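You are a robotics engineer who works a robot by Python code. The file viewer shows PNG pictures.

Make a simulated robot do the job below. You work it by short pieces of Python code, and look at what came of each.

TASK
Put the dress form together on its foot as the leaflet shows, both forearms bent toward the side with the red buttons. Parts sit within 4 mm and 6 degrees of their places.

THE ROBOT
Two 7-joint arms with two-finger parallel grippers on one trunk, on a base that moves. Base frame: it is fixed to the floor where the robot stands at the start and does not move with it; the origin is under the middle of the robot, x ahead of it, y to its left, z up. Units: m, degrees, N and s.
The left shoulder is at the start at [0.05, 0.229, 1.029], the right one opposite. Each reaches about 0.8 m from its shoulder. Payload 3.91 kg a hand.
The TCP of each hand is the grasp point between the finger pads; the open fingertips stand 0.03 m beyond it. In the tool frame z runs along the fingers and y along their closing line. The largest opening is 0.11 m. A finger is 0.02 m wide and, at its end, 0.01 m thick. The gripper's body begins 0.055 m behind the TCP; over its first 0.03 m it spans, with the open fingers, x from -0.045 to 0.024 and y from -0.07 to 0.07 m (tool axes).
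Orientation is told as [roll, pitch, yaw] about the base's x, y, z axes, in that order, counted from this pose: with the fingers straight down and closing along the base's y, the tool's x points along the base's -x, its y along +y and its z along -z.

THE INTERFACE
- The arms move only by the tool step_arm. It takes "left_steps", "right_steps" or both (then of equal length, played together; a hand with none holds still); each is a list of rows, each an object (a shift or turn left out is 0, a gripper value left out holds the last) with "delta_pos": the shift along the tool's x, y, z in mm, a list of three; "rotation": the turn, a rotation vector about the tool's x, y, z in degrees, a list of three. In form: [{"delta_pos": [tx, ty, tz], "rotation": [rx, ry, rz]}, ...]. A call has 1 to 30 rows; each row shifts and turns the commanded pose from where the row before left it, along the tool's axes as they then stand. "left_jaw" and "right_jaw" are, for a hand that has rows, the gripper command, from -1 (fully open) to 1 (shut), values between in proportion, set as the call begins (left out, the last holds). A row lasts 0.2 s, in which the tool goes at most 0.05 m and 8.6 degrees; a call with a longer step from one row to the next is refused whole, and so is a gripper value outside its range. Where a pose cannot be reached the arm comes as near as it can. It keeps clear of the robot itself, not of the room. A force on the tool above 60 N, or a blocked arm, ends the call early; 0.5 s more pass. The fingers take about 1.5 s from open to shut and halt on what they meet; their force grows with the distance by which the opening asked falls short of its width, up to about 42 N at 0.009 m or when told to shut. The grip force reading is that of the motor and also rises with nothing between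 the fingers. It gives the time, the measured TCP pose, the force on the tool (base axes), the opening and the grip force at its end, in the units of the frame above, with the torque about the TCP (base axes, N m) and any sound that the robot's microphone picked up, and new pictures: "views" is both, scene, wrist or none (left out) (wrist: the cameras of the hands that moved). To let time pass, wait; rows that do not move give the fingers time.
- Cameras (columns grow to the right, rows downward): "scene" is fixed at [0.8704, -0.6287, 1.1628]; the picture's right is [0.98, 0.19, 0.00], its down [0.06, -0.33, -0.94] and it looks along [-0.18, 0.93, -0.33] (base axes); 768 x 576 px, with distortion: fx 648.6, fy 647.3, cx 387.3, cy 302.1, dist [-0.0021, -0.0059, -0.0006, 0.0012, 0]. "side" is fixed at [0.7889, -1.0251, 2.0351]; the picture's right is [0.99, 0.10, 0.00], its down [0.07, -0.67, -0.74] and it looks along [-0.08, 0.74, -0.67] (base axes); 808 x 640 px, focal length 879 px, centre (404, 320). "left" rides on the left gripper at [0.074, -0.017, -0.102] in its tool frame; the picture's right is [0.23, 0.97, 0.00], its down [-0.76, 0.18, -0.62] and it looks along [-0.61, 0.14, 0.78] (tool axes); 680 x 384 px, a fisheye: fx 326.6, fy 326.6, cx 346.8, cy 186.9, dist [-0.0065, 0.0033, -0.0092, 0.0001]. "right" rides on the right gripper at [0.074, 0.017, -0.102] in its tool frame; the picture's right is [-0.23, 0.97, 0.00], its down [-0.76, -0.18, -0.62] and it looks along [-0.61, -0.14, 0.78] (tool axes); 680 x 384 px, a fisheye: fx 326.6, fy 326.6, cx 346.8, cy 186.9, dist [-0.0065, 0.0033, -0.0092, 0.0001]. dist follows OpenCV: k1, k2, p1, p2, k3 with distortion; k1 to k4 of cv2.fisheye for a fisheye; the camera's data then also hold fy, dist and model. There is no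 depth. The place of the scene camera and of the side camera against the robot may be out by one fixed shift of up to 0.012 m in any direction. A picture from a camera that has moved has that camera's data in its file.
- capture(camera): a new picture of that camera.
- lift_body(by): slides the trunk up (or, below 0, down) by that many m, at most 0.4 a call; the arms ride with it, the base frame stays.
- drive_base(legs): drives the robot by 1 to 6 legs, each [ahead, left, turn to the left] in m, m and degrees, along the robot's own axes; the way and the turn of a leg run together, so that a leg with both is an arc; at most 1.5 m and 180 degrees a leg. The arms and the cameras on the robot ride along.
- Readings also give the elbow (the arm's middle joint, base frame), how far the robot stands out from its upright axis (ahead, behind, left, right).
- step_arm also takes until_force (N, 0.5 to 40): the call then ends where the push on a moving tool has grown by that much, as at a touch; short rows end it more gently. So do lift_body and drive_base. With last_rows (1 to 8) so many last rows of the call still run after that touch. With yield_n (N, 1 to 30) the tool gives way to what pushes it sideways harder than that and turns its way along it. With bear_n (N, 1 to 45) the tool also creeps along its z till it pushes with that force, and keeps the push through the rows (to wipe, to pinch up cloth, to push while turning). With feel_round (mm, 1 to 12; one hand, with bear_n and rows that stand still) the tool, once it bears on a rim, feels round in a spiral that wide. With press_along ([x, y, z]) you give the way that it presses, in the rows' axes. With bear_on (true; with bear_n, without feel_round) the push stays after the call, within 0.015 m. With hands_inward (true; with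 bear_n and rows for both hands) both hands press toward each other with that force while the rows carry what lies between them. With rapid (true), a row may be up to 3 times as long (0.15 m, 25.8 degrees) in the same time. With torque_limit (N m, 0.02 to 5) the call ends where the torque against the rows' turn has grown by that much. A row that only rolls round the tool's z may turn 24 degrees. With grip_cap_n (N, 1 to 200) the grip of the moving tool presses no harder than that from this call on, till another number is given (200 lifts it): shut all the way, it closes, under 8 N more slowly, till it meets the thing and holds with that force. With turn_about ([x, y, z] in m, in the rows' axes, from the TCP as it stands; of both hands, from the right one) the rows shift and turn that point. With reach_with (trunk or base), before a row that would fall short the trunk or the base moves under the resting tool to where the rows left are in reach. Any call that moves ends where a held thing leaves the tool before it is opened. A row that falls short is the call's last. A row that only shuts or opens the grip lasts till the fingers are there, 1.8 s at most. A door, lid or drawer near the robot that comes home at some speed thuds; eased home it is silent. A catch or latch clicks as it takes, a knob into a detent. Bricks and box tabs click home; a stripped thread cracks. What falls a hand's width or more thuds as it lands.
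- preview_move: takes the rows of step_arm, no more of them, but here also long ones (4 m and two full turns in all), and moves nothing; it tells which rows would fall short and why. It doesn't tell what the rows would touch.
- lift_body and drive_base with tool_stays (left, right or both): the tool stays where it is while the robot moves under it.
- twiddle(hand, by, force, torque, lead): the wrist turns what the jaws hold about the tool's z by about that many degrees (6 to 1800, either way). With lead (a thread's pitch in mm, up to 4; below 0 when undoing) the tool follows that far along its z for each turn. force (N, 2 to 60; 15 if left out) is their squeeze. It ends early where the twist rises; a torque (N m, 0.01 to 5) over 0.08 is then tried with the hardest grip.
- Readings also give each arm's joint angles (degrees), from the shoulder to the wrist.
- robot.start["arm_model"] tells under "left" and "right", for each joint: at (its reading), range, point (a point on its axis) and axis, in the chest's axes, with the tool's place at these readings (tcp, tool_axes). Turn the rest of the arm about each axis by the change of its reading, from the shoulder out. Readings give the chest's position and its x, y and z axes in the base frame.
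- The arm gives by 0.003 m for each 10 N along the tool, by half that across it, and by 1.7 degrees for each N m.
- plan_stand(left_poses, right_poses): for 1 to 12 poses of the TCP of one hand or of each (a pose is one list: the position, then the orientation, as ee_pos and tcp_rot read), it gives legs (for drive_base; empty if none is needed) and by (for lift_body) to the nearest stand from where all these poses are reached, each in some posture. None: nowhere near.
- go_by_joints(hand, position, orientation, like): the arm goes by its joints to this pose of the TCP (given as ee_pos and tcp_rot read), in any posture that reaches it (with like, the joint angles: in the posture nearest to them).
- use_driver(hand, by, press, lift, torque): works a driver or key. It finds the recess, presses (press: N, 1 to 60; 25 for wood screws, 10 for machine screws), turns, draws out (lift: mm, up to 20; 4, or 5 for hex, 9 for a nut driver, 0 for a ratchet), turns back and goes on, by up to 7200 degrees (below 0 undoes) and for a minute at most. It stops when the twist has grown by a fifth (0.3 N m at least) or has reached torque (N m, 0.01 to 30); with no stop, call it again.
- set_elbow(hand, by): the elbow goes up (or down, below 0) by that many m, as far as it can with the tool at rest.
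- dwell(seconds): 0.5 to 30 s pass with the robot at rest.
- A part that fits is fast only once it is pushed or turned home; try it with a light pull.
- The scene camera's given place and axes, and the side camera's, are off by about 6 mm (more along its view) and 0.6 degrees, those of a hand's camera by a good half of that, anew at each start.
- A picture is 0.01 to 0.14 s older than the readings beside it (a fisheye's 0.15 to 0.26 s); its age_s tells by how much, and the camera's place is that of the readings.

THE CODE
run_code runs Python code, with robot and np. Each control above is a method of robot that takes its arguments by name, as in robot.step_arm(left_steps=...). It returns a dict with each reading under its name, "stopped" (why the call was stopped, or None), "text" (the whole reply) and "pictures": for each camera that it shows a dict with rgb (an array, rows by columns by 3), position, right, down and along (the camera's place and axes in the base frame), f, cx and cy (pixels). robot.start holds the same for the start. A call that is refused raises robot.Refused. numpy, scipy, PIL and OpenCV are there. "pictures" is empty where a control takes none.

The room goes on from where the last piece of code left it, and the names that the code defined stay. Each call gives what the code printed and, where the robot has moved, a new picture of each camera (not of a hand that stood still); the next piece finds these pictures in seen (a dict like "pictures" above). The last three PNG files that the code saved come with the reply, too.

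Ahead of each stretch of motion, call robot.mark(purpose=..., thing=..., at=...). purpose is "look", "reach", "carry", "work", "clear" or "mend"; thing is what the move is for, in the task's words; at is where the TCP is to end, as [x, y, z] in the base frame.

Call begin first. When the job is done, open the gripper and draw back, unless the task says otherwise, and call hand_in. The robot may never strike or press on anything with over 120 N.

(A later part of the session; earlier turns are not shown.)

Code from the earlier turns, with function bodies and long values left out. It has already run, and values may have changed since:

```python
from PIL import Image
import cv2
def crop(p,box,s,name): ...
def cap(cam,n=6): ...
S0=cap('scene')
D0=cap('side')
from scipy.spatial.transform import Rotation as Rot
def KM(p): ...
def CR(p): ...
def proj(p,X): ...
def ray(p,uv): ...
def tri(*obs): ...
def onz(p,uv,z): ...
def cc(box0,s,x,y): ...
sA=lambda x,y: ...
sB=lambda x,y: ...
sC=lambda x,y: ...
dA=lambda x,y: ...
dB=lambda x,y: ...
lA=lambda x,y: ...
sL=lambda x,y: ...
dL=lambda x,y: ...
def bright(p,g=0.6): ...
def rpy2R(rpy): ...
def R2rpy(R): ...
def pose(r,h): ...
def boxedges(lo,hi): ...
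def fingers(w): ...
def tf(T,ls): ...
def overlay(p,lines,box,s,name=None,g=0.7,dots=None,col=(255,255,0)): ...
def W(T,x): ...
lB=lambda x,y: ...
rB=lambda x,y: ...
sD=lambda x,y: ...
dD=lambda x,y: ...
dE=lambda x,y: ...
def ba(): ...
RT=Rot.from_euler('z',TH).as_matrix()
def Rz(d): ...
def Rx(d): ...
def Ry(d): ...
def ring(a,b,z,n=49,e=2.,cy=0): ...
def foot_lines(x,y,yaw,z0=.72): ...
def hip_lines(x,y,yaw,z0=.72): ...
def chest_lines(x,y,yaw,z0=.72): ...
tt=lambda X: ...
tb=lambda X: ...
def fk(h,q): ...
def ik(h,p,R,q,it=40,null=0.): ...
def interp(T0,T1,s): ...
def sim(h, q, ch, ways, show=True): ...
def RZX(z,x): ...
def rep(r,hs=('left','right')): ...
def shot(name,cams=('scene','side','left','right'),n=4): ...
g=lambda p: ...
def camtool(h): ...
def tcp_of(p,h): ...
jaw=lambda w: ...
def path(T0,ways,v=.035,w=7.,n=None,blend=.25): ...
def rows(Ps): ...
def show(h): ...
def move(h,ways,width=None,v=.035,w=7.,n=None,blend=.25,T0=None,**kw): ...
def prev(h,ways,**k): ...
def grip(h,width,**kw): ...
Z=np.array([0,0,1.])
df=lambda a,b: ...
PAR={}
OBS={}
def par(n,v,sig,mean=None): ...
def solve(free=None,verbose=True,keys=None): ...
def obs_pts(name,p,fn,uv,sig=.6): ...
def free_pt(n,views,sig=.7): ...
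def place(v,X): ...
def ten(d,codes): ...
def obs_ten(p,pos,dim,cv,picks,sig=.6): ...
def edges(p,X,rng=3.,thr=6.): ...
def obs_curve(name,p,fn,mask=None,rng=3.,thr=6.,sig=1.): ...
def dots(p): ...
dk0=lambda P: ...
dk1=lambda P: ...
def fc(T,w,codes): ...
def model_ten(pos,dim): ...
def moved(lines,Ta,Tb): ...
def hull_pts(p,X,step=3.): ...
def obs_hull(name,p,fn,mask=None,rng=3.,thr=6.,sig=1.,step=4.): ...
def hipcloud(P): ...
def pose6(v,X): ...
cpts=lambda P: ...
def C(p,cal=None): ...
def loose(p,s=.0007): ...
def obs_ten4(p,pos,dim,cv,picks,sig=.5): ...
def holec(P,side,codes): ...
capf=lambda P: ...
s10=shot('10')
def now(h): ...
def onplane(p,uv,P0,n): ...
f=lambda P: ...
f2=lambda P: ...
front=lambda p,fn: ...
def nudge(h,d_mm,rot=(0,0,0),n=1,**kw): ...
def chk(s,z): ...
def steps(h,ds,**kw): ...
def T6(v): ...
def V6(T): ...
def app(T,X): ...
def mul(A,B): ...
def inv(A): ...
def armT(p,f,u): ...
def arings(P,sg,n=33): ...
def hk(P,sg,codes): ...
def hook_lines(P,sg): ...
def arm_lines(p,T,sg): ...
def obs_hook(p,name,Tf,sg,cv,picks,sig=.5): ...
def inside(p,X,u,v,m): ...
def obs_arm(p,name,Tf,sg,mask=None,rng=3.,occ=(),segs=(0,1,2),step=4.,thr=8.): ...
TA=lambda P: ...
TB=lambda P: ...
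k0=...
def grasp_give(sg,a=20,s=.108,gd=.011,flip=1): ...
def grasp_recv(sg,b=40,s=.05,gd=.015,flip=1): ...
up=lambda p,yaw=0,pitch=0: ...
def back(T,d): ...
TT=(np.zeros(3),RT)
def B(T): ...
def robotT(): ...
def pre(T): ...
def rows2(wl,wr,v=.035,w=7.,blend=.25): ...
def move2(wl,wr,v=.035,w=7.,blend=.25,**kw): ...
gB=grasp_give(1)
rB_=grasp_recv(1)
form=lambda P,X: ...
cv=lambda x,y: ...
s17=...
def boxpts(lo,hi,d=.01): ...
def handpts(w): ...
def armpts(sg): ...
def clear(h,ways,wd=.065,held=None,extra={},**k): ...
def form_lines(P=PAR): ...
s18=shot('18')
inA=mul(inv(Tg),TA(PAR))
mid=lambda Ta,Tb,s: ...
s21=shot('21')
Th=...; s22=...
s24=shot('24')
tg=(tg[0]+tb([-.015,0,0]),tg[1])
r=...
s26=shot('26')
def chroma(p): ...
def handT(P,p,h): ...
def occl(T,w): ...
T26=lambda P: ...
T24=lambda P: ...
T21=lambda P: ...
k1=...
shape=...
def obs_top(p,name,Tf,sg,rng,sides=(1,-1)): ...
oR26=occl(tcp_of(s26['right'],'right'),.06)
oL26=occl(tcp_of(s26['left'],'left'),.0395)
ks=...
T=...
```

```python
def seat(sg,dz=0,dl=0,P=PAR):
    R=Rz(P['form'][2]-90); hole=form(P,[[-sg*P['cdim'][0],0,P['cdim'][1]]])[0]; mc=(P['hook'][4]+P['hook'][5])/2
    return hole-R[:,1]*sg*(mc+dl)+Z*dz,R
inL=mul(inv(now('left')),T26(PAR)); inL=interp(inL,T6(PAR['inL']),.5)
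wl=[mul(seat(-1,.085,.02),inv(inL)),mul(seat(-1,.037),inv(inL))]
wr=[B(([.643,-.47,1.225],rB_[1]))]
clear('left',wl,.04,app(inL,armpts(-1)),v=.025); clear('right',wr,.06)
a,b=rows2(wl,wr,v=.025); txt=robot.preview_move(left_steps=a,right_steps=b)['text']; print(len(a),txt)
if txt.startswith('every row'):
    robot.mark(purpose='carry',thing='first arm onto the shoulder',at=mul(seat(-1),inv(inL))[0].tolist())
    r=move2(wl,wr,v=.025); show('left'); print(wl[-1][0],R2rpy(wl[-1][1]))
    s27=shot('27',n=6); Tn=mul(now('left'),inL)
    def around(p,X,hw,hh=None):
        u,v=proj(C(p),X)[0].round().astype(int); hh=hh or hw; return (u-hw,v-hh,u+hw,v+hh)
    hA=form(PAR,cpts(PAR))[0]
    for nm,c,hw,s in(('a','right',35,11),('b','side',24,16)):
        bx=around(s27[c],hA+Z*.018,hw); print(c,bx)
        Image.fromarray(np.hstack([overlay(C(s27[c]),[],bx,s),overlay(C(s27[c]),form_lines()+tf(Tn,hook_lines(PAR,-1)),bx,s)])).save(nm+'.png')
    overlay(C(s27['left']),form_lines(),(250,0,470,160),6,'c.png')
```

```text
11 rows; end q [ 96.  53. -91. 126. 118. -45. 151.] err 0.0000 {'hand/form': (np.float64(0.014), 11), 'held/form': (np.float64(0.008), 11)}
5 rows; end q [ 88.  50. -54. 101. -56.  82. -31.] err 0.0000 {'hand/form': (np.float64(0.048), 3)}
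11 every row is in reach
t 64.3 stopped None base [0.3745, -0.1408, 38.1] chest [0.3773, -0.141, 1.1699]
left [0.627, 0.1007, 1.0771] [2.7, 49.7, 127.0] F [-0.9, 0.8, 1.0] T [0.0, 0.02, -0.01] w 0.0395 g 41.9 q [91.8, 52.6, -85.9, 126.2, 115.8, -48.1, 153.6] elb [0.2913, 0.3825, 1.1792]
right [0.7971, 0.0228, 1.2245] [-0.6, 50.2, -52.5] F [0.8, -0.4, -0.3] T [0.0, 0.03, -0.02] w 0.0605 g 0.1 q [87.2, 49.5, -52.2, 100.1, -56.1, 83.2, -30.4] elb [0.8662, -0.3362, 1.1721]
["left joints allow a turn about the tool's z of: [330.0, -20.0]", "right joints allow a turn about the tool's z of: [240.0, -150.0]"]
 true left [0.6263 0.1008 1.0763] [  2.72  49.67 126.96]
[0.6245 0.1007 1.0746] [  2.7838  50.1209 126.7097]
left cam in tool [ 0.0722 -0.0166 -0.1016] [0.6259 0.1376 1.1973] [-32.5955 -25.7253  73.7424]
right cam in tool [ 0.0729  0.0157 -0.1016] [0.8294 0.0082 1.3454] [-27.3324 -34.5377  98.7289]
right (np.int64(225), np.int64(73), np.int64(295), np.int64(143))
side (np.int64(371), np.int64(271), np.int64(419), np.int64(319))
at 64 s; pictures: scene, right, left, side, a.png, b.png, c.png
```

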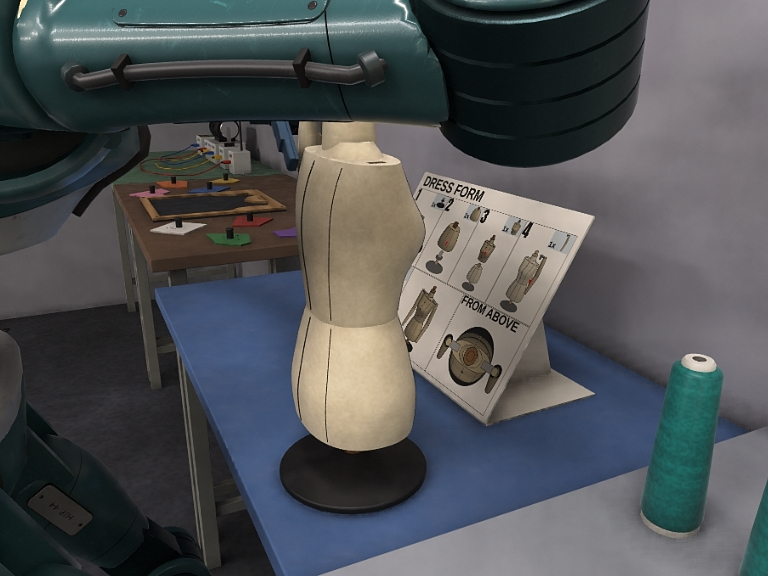

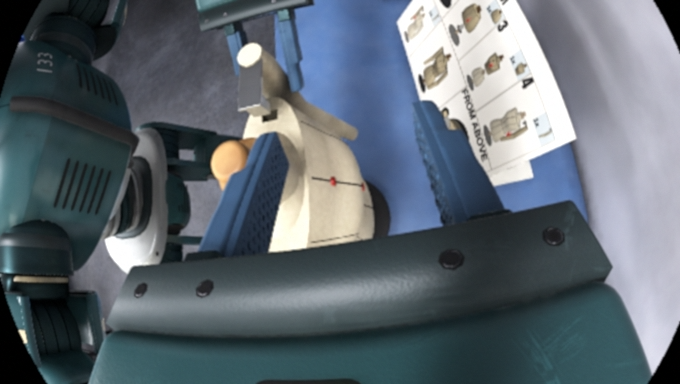

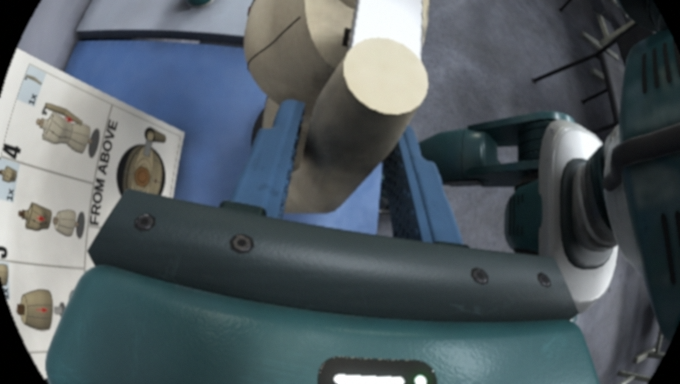

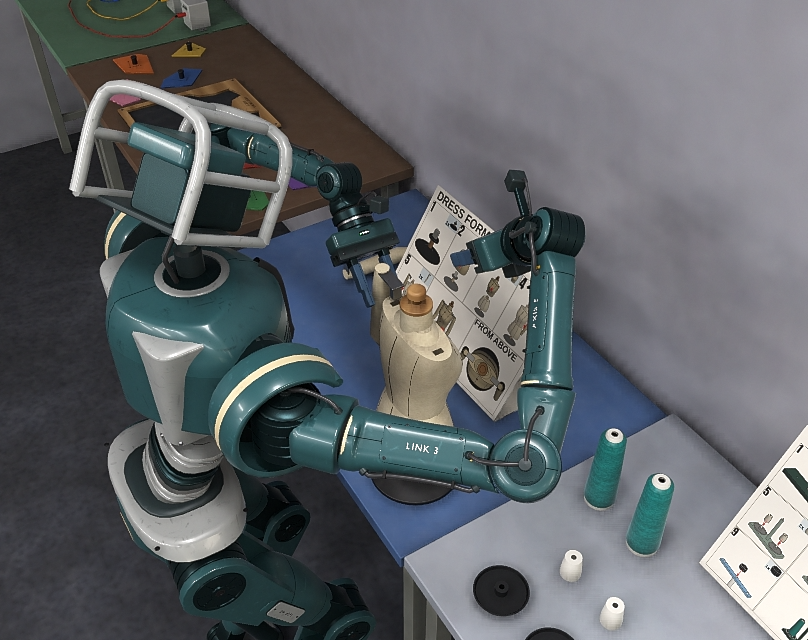

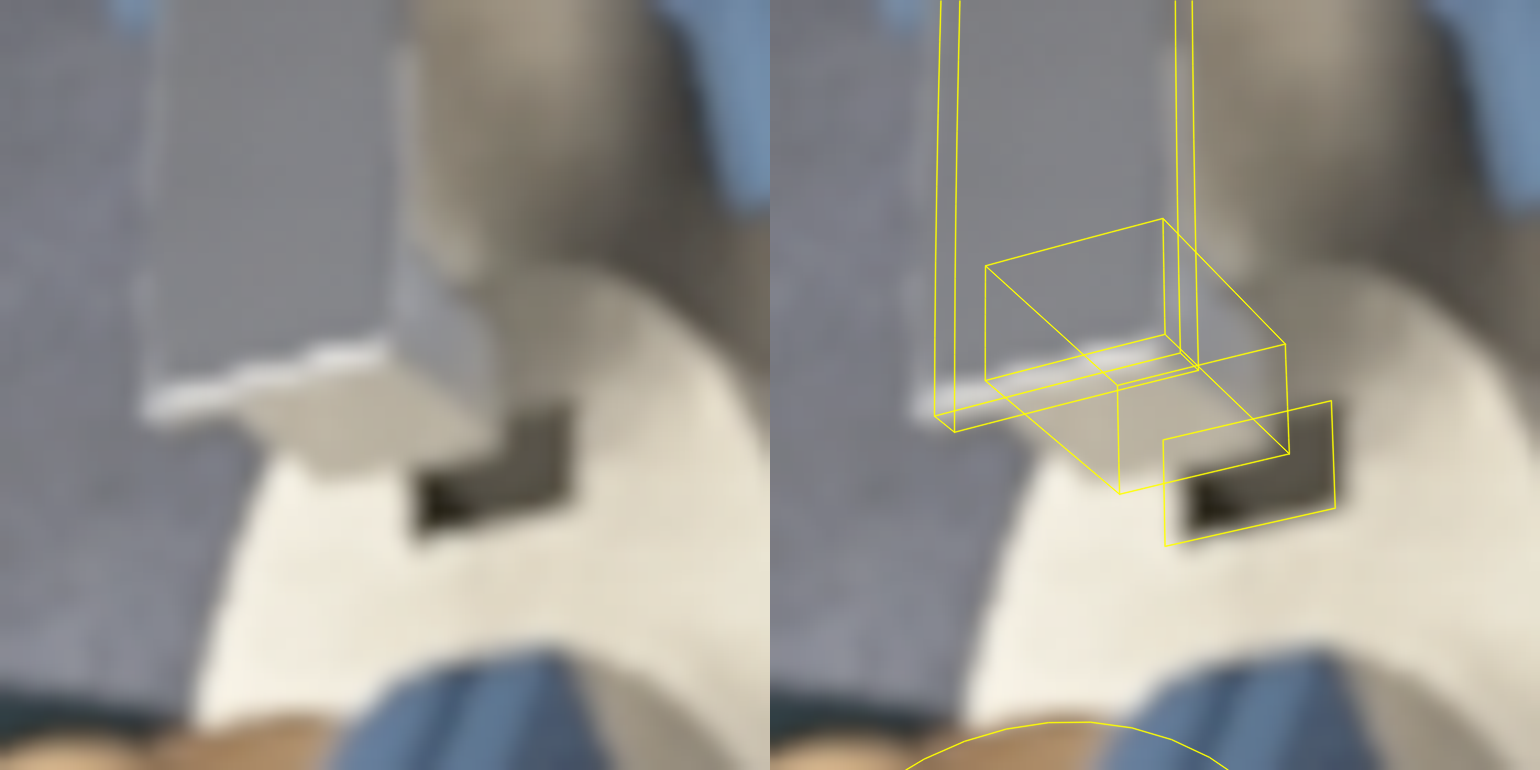

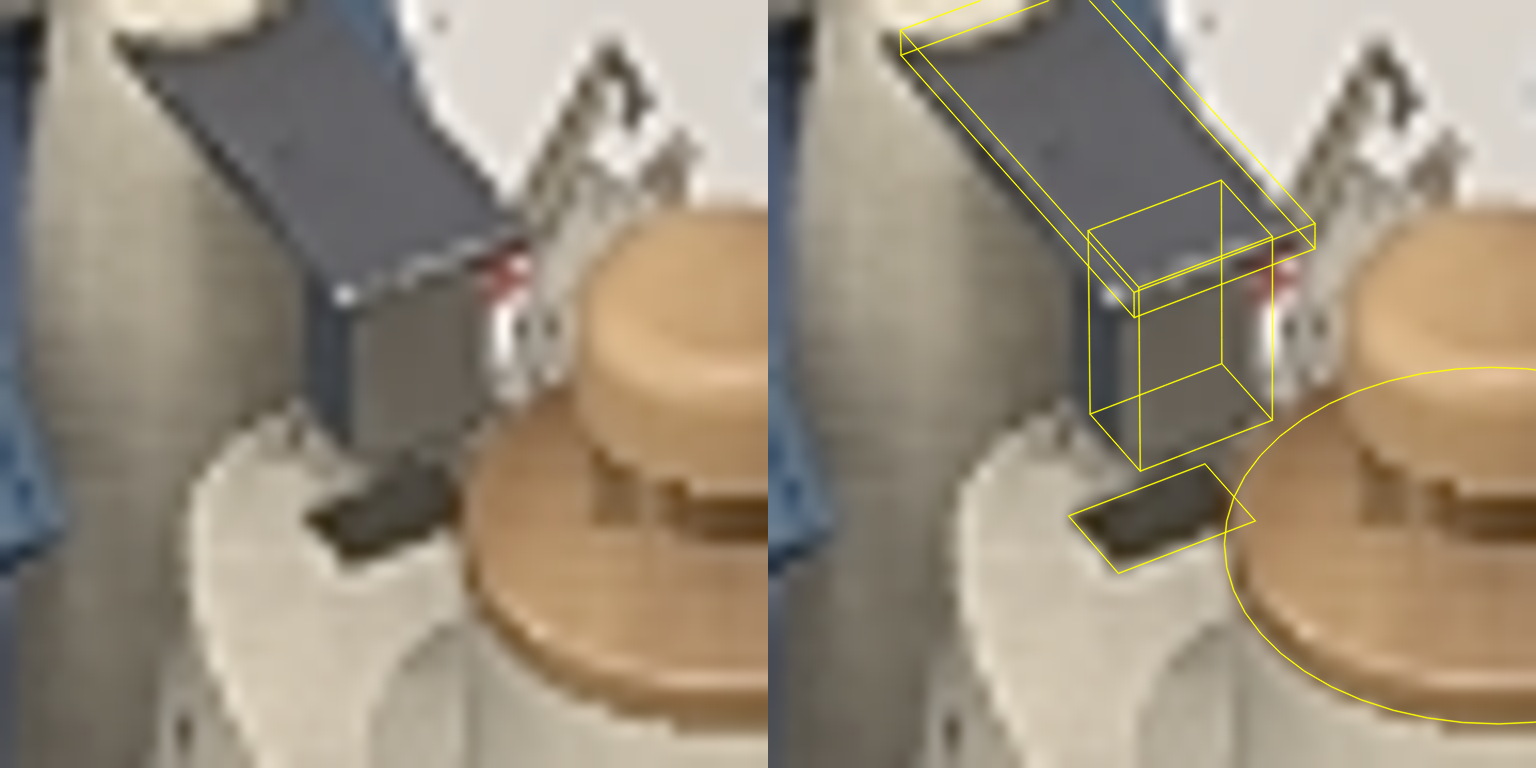

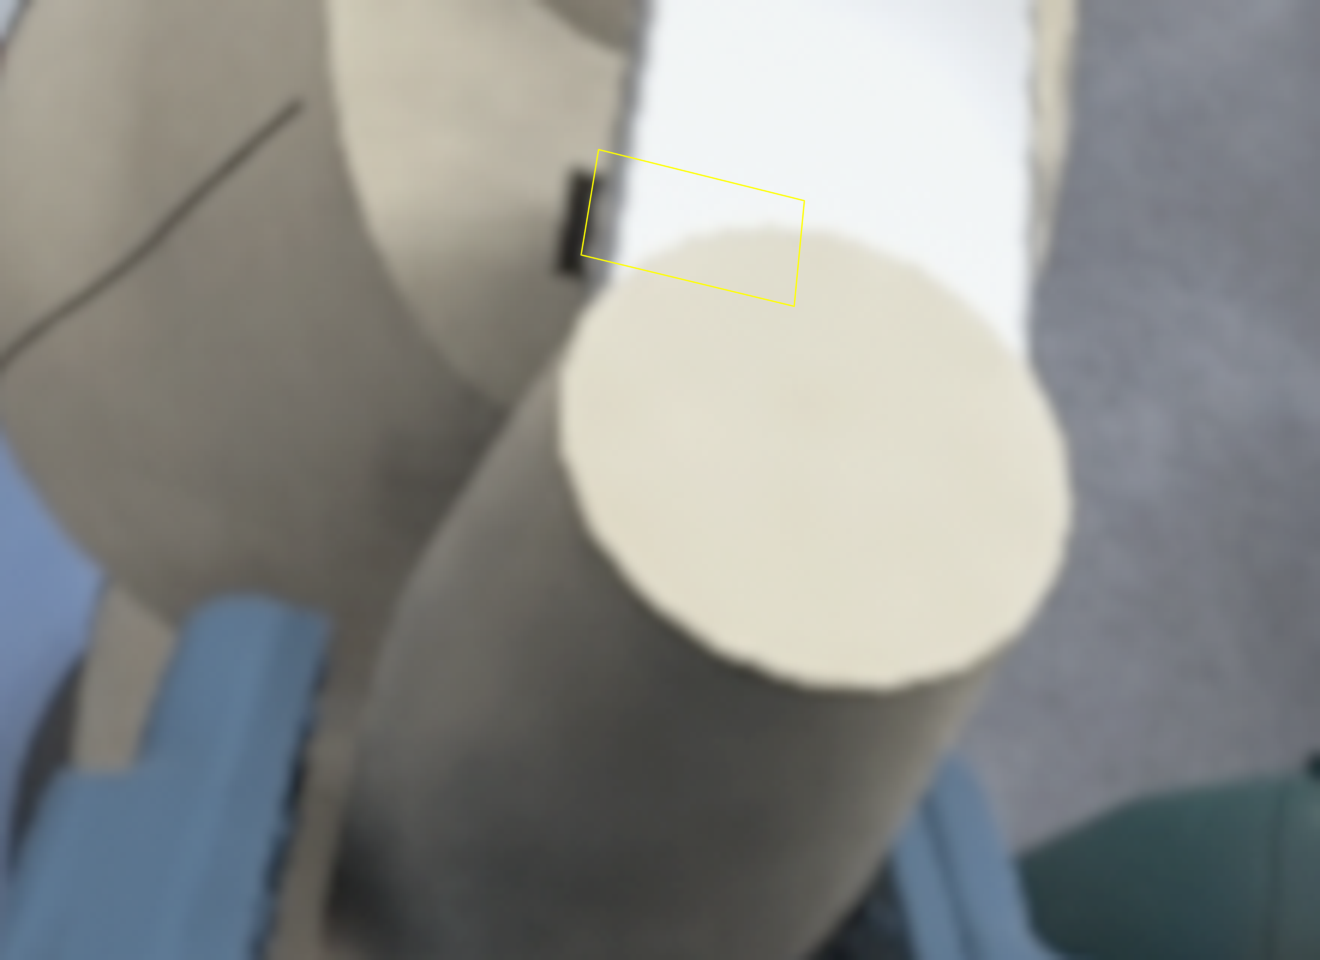

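```python
for c in('left','right','side'): loose(s27[c],.0015)
T27=lambda P:mul(handT(P,s27['left'],'left'),T6(P['inL']))
cr=lambda x,y:cc((225,73),11,x,y); cd=lambda x,y:cc((371,271),16,x,y); cl_=lambda x,y:cc((250,0),6,x,y)
def obs_hole(p,side,cv,picks,sig=.4):
    k='hole@'+p['cam'][:2]+p['shot']; codes=list(picks); obs_pts(k,p,lambda P:form(P,holec(P,side,codes)),[cv(*picks[c]) for c in codes],sig); return k
k2=[obs_hole(s27['right'],1,cr,{(-1,1):(412,547),(-1,-1):(576,503),(1,-1):(575,398)}),obs_hole(s27['side'],1,cd,{(1,1):(301,517),(-1,1):(348,572)}),obs_hole(s27['left'],1,cl_,{(-1,-1):(572,165),(1,-1):(553,273)},.6),
 obs_hook(s27['right'],'L',T27,-1,cr,{('G',-1,1,1):(325,484),('G',1,1,1):(502,445),('P',-1,1):(140,402),('P',1,1):(384,338)}),
 obs_hook(s27['side'],'L',T27,-1,cd,{('P',-1,1):(342,290),('P',1,1):(525,228),('G',-1,1,1):(352,468),('G',-1,0,1):(305,412),('G',1,1,1):(487,415)})]+obs_top(s27['left'],'L',T27,-1,3)
o27=['p:oleft27','p:oright27','p:oside27']
def pegoff(T,sg):
    S_=seat(sg); E=mul(inv(S_),T); mc=(PAR['hook'][4]+PAR['hook'][5])/2
    d=app(E,[0,sg*mc,-PAR['hook'][6]])-[0,sg*mc,0]; rv=np.degrees(Rot.from_matrix(E[1]).as_rotvec()); print('peg tip off (front,left,up) mm',(d*1000).round(2),'rot',rv.round(2)); return d,rv
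solve(o27,False,k2); pegoff(T27(PAR),-1)
solve(shape+o27+['hole'],False,ks+k2+['hole@le9']); d,rv=pegoff(T27(PAR),-1); print(PAR['hook'],PAR['hole'],[PAR[k] for k in o27]); print({k:OBS[k](PAR).round(1).ravel() for k in k2[:5]})
```

```text
peg tip off (front,left,up) mm [-0.47 -0.84 15.55] rot [0.42 0.01 0.21]
peg tip off (front,left,up) mm [-0.48 -0.88 15.52] rot [ 0.17 -0.02  0.14]
[0.0104 0.0033 0.0534 0.0078 0.0395 0.0497 0.0245 0.0048] [0.0052 0.008 ] [array([-0.001 , -0.0012,  0.0023]), array([-0.0009, -0.0008, -0.    ]), array([-0.0001,  0.0002,  0.0003])]
{'hole@ri27': array([-1. , -1. ,  0.3,  0.3, -0.4, -0.4]), 'hole@si27': array([-0. ,  0.3,  0.5,  0.8]), 'hole@le27': array([-0.1,  0.1,  0.1, -0.5]), 'LH@ri27': array([ 0.5,  0.2, -0.6, -0.1,  0.4,  0.3,  0.4,  0.5]), 'LH@si27': array([ 0.3, -0.4, -0. , -1.1, -0.1, -0.1, -0.4, -0.2, -0.3,  0.1])}
at 64 s; pictures: none, as the robot has not moved
```

```python
c=seat(-1)[1]@np.array([.5,.85,0])
r=steps('left',[c+[0,0,-3],[0,0,-4],[0,0,-3]]+[[0,0,-1.5]]*5+[[0,0,-3.5]]*5+[[0,0,-1.5]]*6,until_force=2.5)
s28=shot('28')
a=overlay(C(s28['right']),[],(225,73,295,143),11); b=overlay(C(s28['side']),[],(365,265,420,320),14); Image.fromarray(np.hstack([a,b])).save('a.png')
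```

```text
t 66.5 stopped stopped in row 8 (left hand): the force on the tool changed by as much as was asked; the commanded pose now lies on the row's line, as far along as the tool got base [0.3745, -0.1408, 38.1] chest [0.3772, -0.1409, 1.1699]
left [0.6258, 0.1021, 1.0616] [2.8, 49.8, 126.7] F [-0.9, 0.4, -0.2] T [-0.02, -0.03, -0.05] w 0.0395 g 42.1 q [89.7, 52.8, -86.9, 126.1, 114.2, -46.9, 152.2] elb [0.2923, 0.3799, 1.1676]
["left joints allow a turn about the tool's z of: [330.0, -60.0]", "stopped in row 8 (left hand): the force on the tool changed by as much as was asked; the commanded pose now lies on the row's line, as far along as the tool got"]
 true left [0.6262 0.1024 1.0608] [  2.69  49.74 126.62]
left cam in tool [ 0.073  -0.0181 -0.1009] [0.6268 0.1392 1.1818] [-32.4758 -25.9296  73.7129]
right cam in tool [ 0.0731  0.0159 -0.1014] [0.8292 0.0083 1.3454] [-27.3484 -34.6664  98.7033]
at 66 s; pictures: scene, left, side, a.png
```

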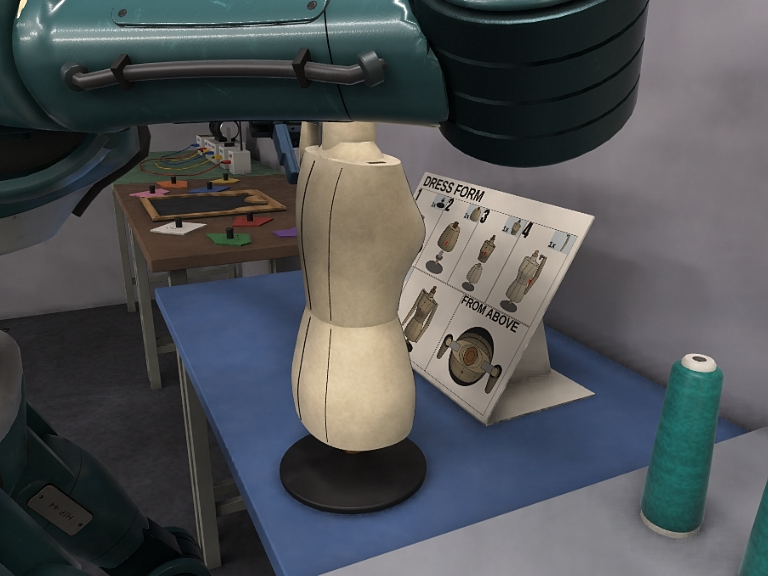

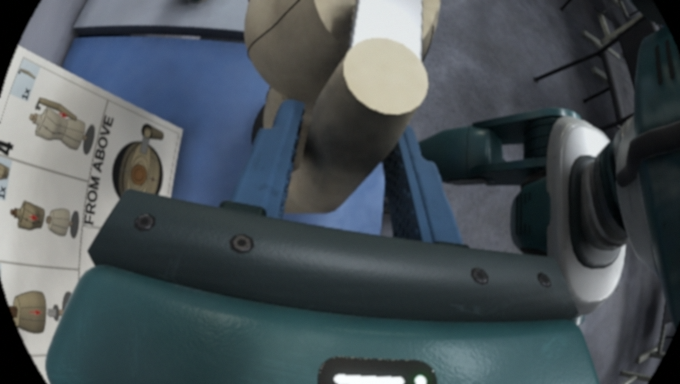

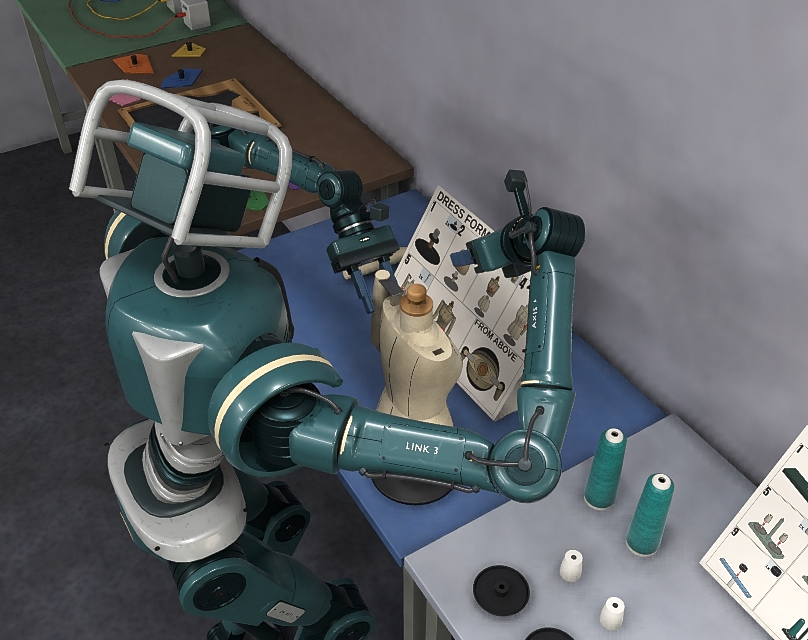

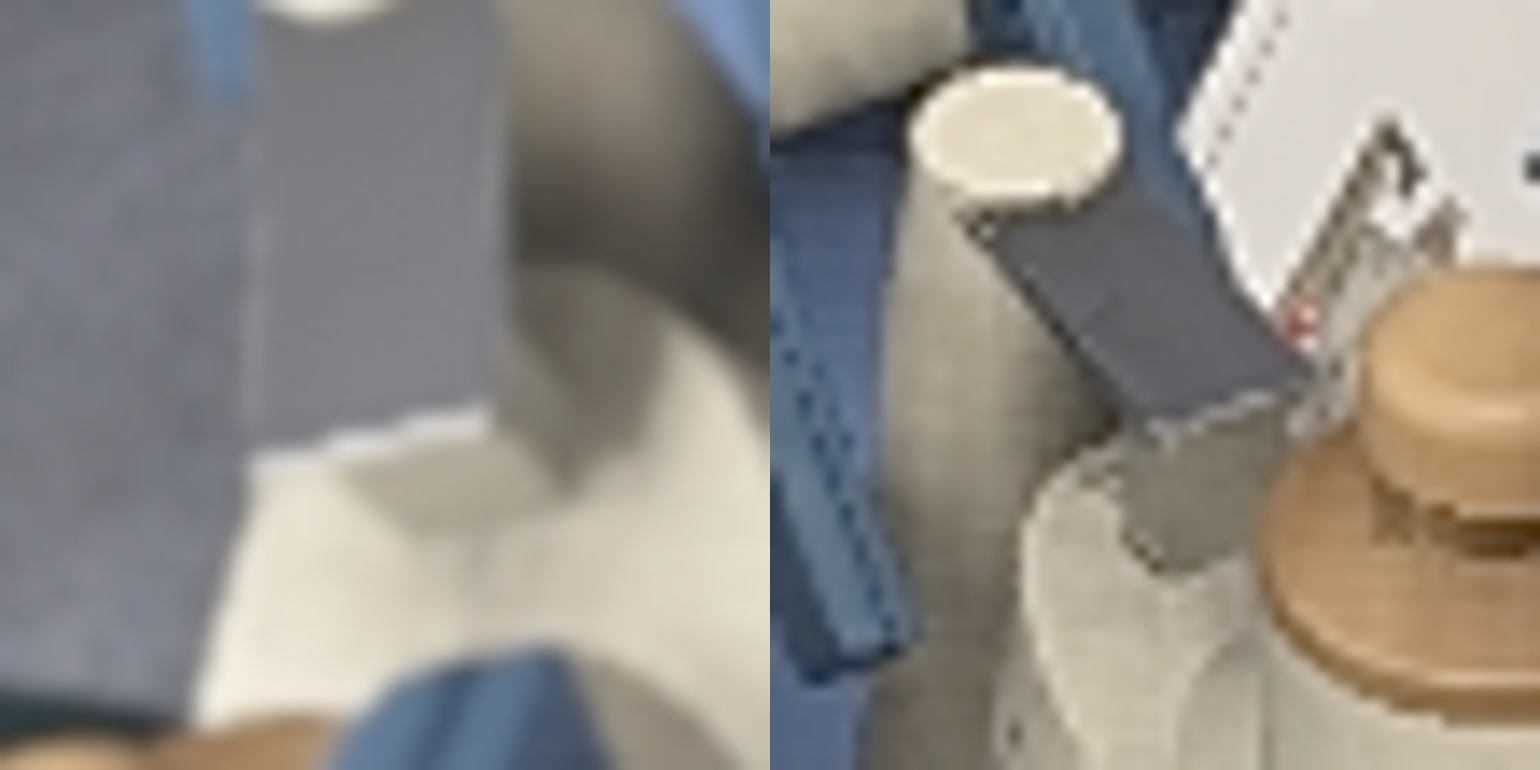

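```python
def relfit(s,h,inh,sg,picks):
    Tf=lambda P:mul(handT(P,s[h],h),T6(P[inh])); loose(s[h],.003); kk=[]
    for c,(ref,cv,pk) in picks.items():
        p=dict(ref); p['rgb']=s[c]['rgb']; kk.append(obs_hook(p,'X',Tf,sg,cv,pk))
    solve(['p:o'+h+s[h]['shot']],False,kk); print({k:OBS[k](PAR).round(1).ravel() for k in kk},PAR['p:o'+h+s[h]['shot']])
    for k in kk: OBS.pop(k)
    return pegoff(Tf(PAR),sg)
relfit(s28,'left','inL',-1,{'right':(s27['right'],cr,{('P',-1,1):(243,462),('P',1,1):(487,400),('G',-1,1,1):(408,538),('G',1,1,1):(575,497)}),'side':(s27['side'],lambda x,y:cc((365,265),14,x-770,y),{('P',-1,1):(1155,430),('P',1,1):(1315,375)})})
def shift(a,b,box):
    x0,y0,x1,y1=box; A,B_=g(a)[y0:y1,x0:x1].copy(),g(b)[y0:y1,x0:x1].copy(); M=np.eye(2,3,dtype=np.float32)
    try: return cv2.findTransformECC(A,B_,M,cv2.MOTION_TRANSLATION,(3,100,1e-5),None,1)[1][:,2].round(2)
    except Exception as e: return None
print('form in scene',shift(s27['scene'],s28['scene'],(345,145,425,230)),'in side',shift(s27['side'],s28['side'],(405,300,450,360)),'right',shift(s27['right'],s28['right'],(300,160,375,230)))
```

```text
{'XH@ri27': array([-0. , -0.2, -1.6,  0.8,  1.1, -0.5,  0.7,  0.2]), 'XH@si27': array([ 0. ,  0.2, -0.4, -0.5])} [-0.002  -0.0011  0.002 ]
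peg tip off (front,left,up) mm [ 0.28  0.61 -0.3 ] rot [ 0.15 -0.12 -0.12]
form in scene [0.11 0.03] in side [0.08 0.03] right [0.07 0.04]
at 66 s; pictures: none, as the robot has not moved
```

```python
c=seat(-1)[1]@np.array([-.3,-.6,0])
r=steps('left',[c+[0,0,-.2]]+[[0,0,-1.2]]*3+[[0,0,-3.2]]*5+[[0,0,-1.5]]*6,until_force=3.5)
s29=shot('29')
a=overlay(C(s29['right']),[],(225,73,295,143),11); b=overlay(C(s29['side']),[],(365,265,420,320),14); Image.fromarray(np.hstack([a,b])).save('a.png')
print('form in scene',shift(s27['scene'],s29['scene'],(345,145,425,230)),'in side',shift(s27['side'],s29['side'],(405,300,450,360)))
```

```text
t 69.8 stopped stopped in row 14 (left hand): the force on the tool changed by as much as was asked; the commanded pose now lies on the row's line, as far along as the tool got base [0.3745, -0.1408, 38.1] chest [0.3771, -0.1409, 1.1699]
left [0.6261, 0.1, 1.0378] [2.8, 50.2, 126.9] F [-1.1, 0.5, 0.5] T [-0.01, -0.01, 0.04] w 0.0395 g 41.8 q [86.7, 52.9, -88.5, 126.6, 111.1, -44.4, 151.3] elb [0.288, 0.3811, 1.1602]
["left joints allow a turn about the tool's z of: [330.0, -60.0]", "stopped in row 14 (left hand): the force on the tool changed by as much as was asked; the commanded pose now lies on the row's line, as far along as the tool got"]
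 true left [0.6258 0.1005 1.0377] [  2.69  50.18 126.86]
left cam in tool [ 0.0731 -0.017  -0.1027] [0.6249 0.1383 1.1591] [-32.3645 -25.8755  73.6776]
right cam in tool [ 0.0729  0.0157 -0.1016] [0.8292 0.0084 1.3454] [-27.333  -34.5164  98.7543]
form in scene [0.08 0.28] in side [0.06 0.34]
at 70 s; pictures: scene, left, side, a.png
```

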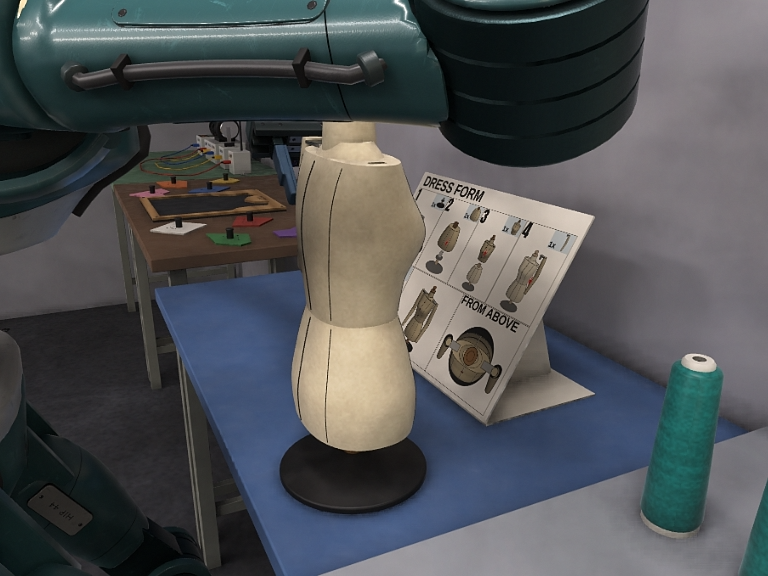

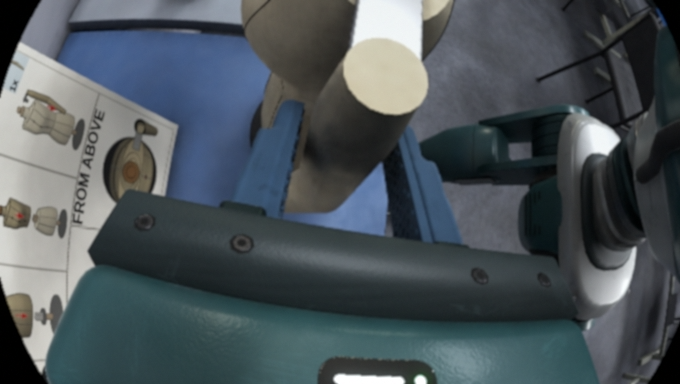

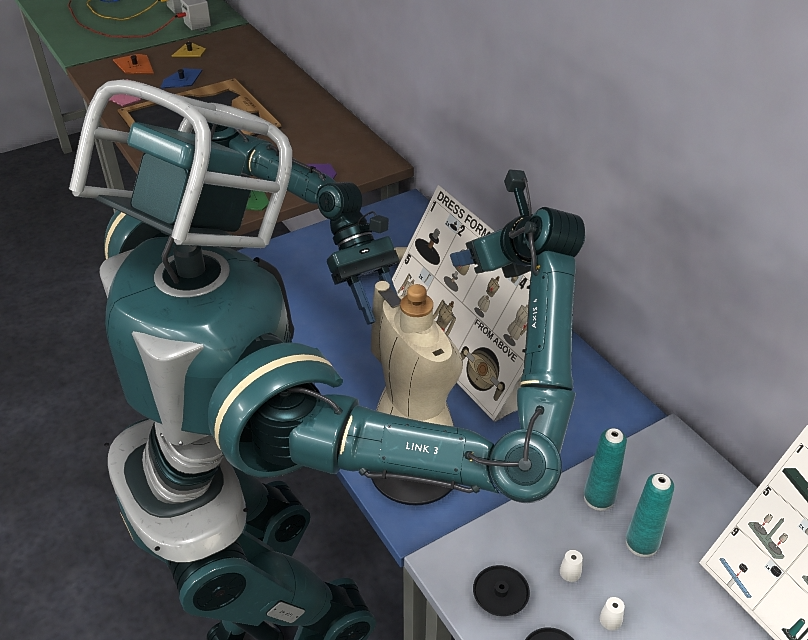

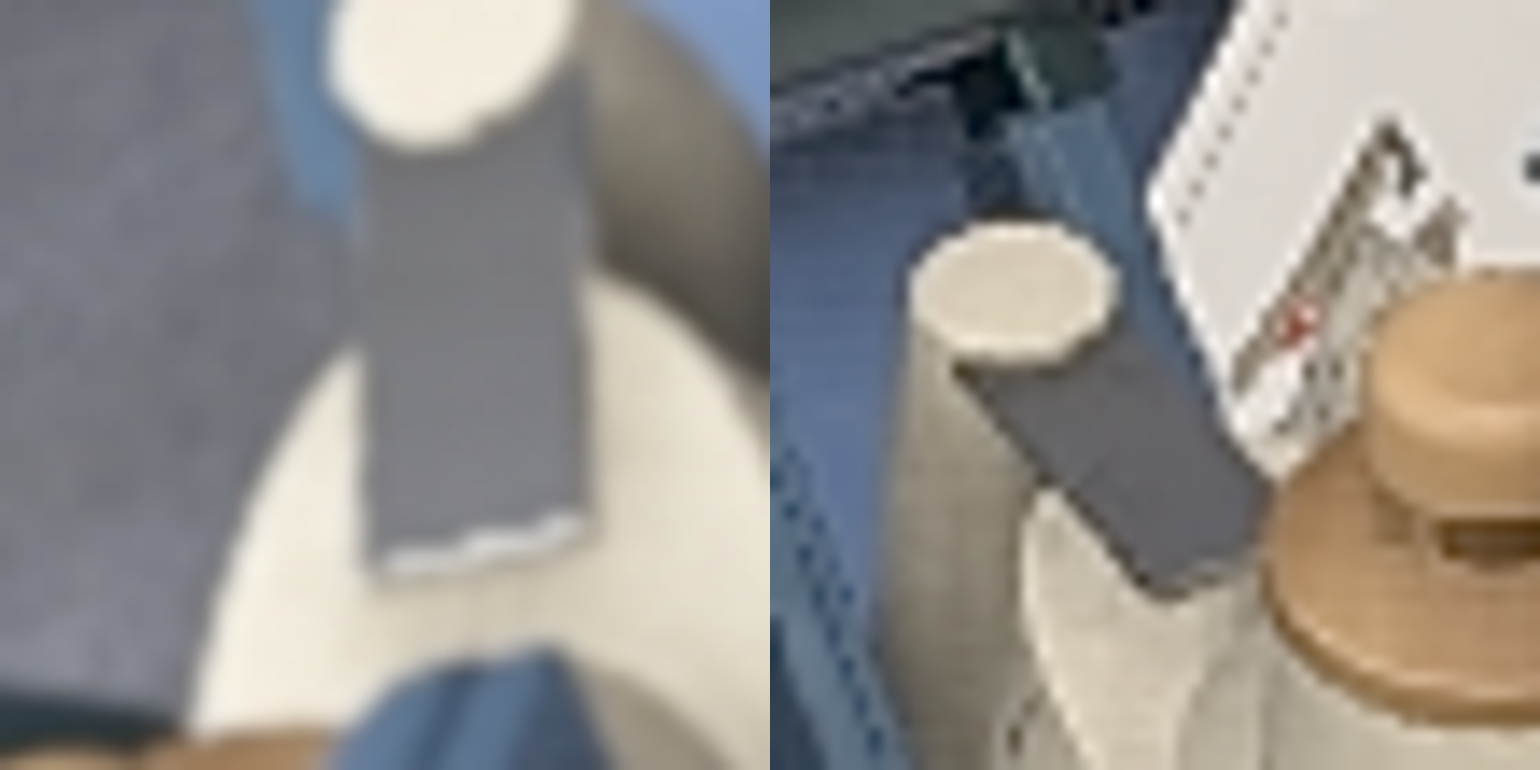

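```python
d,rv=relfit(s29,'left','inL',-1,{'right':(s27['right'],cr,{('P',-1,1):(368,562),('P',1,1):(590,508)}),'side':(s27['side'],lambda x,y:cc((365,265),14,x-770,y),{('P',-1,1):(1155,583)})})
HB=up([.63,-.53,1.308]); B0=armT([.7125,.1176,.7385],[0,-1,0],[-1,-.025,0]); GB=mul(B0,gB)
T=now('left'); Tb=(T[0]+tb([0,.075,.03]),T[1]); Tbt=mul(inv(TT),Tb)
wl=[Tb,B(([.74,.09,.97],interp(Tbt,GB,.85)[1])),B(back(GB,.065))]; wr=[B(back(mul(HB,rB_),.11))]
clear('left',wl+[B(GB)],.062,v=.04); clear('right',wr,.06)
a,b=rows2(wl,wr,v=.04,blend=.2); txt=robot.preview_move(left_steps=a,right_steps=b)['text']; print(len(a),txt); prev('left',wl+[B(GB)],v=.04)
if d[2]<-.022 and txt.startswith('every row'):
    robot.mark(purpose='clear',thing='first arm',at=Tb[0].tolist())
    r=grip('left',.064)
    robot.mark(purpose='reach',thing='second arm of the dress form',at=B(GB)[0].tolist())
    r=move2(wl,wr,v=.04,blend=.2); show('left')
    s30=shot('30')
    overlay(C(s30['left']),arm_lines(s30['left'],TB(PAR),1)+tf(B(GB),fingers(.064)),(180,0,500,260),4,'a.png')
    overlay(C(s30['side']),arm_lines(s30['side'],seat(-1),-1),(350,265,470,420),7,'b.png')
```

```text
{'XH@ri27': array([-0.1, -0.3,  0.1,  0.3]), 'XH@si27': array([0.2, 0.1])} [-0.0011  0.0005  0.0002]
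peg tip off (front,left,up) mm [  0.3    0.78 -23.98] rot [-0.35 -0.13  0.16]
23 rows; end q [ 63.  42. -86.  38.  90. -46.  -3.] err 0.0000 {'hand/form': (np.float64(0.018), 0), 'hand/leaflet': (np.float64(0.041), 23)}
8 rows; end q [106.  57. -55.  75. -44. 109. -40.] err 0.0000 {'hand/form': (np.float64(0.054), 0)}
21 every row is in reach
every row is in reach
t 70.5 stopped None base [0.3745, -0.1408, 38.1] chest [0.3773, -0.141, 1.1699]
left [0.6256, 0.0991, 1.0359] [2.8, 50.3, 127.0] F [0.0, -0.6, -0.1] T [-0.01, -0.04, 0.03] w 0.0644 g 0.1 q [86.7, 52.8, -88.6, 126.7, 110.9, -44.3, 151.5] elb [0.288, 0.3811, 1.1602]
['left_mean force: [-0.12, 0.22, 0.04]', 'right_mean force: [0.19, 0.16, -0.14]', "left joints allow a turn about the tool's z of: [330.0, -60.0]"]
t 75.1 stopped None base [0.3745, -0.1408, 38.1] chest [0.3774, -0.141, 1.1698]
left [0.5529, 0.5784, 0.8226] [0.5, -20.0, 39.1] F [0.5, 0.9, 0.3] T [0.02, 0.01, 0.01] w 0.0644 g 0.1 q [70.0, 54.4, -89.9, 60.8, 83.6, -50.6, 9.9] elb [0.273, 0.3712, 1.1047]
right [0.883, -0.1116, 1.3396] [-0.2, 50.1, -52.6] F [0.3, 0.5, -0.2] T [0.0, 0.03, 0.03] w 0.0605 g 0.1 q [101.3, 54.1, -45.2, 74.7, -48.5, 111.6, -37.1] elb [0.8528, -0.3661, 1.2213]
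["left joints allow a turn about the tool's z of: [180.0, -160.0]", "right joints allow a turn about the tool's z of: [220.0, -130.0]"]
 true left [0.5528 0.5791 0.8221] [  0.5  -20.01  39.04]
left cam in tool [ 0.0737 -0.0159 -0.1007] [0.483  0.5    0.8919] [-32.4386 -25.8096  73.7605]
right cam in tool [ 0.0732  0.017  -0.0996] [ 0.9146 -0.1244  1.4596] [-27.3783 -34.4231  98.8031]
at 75 s; pictures: scene, right, left, side, a.png, b.png
```

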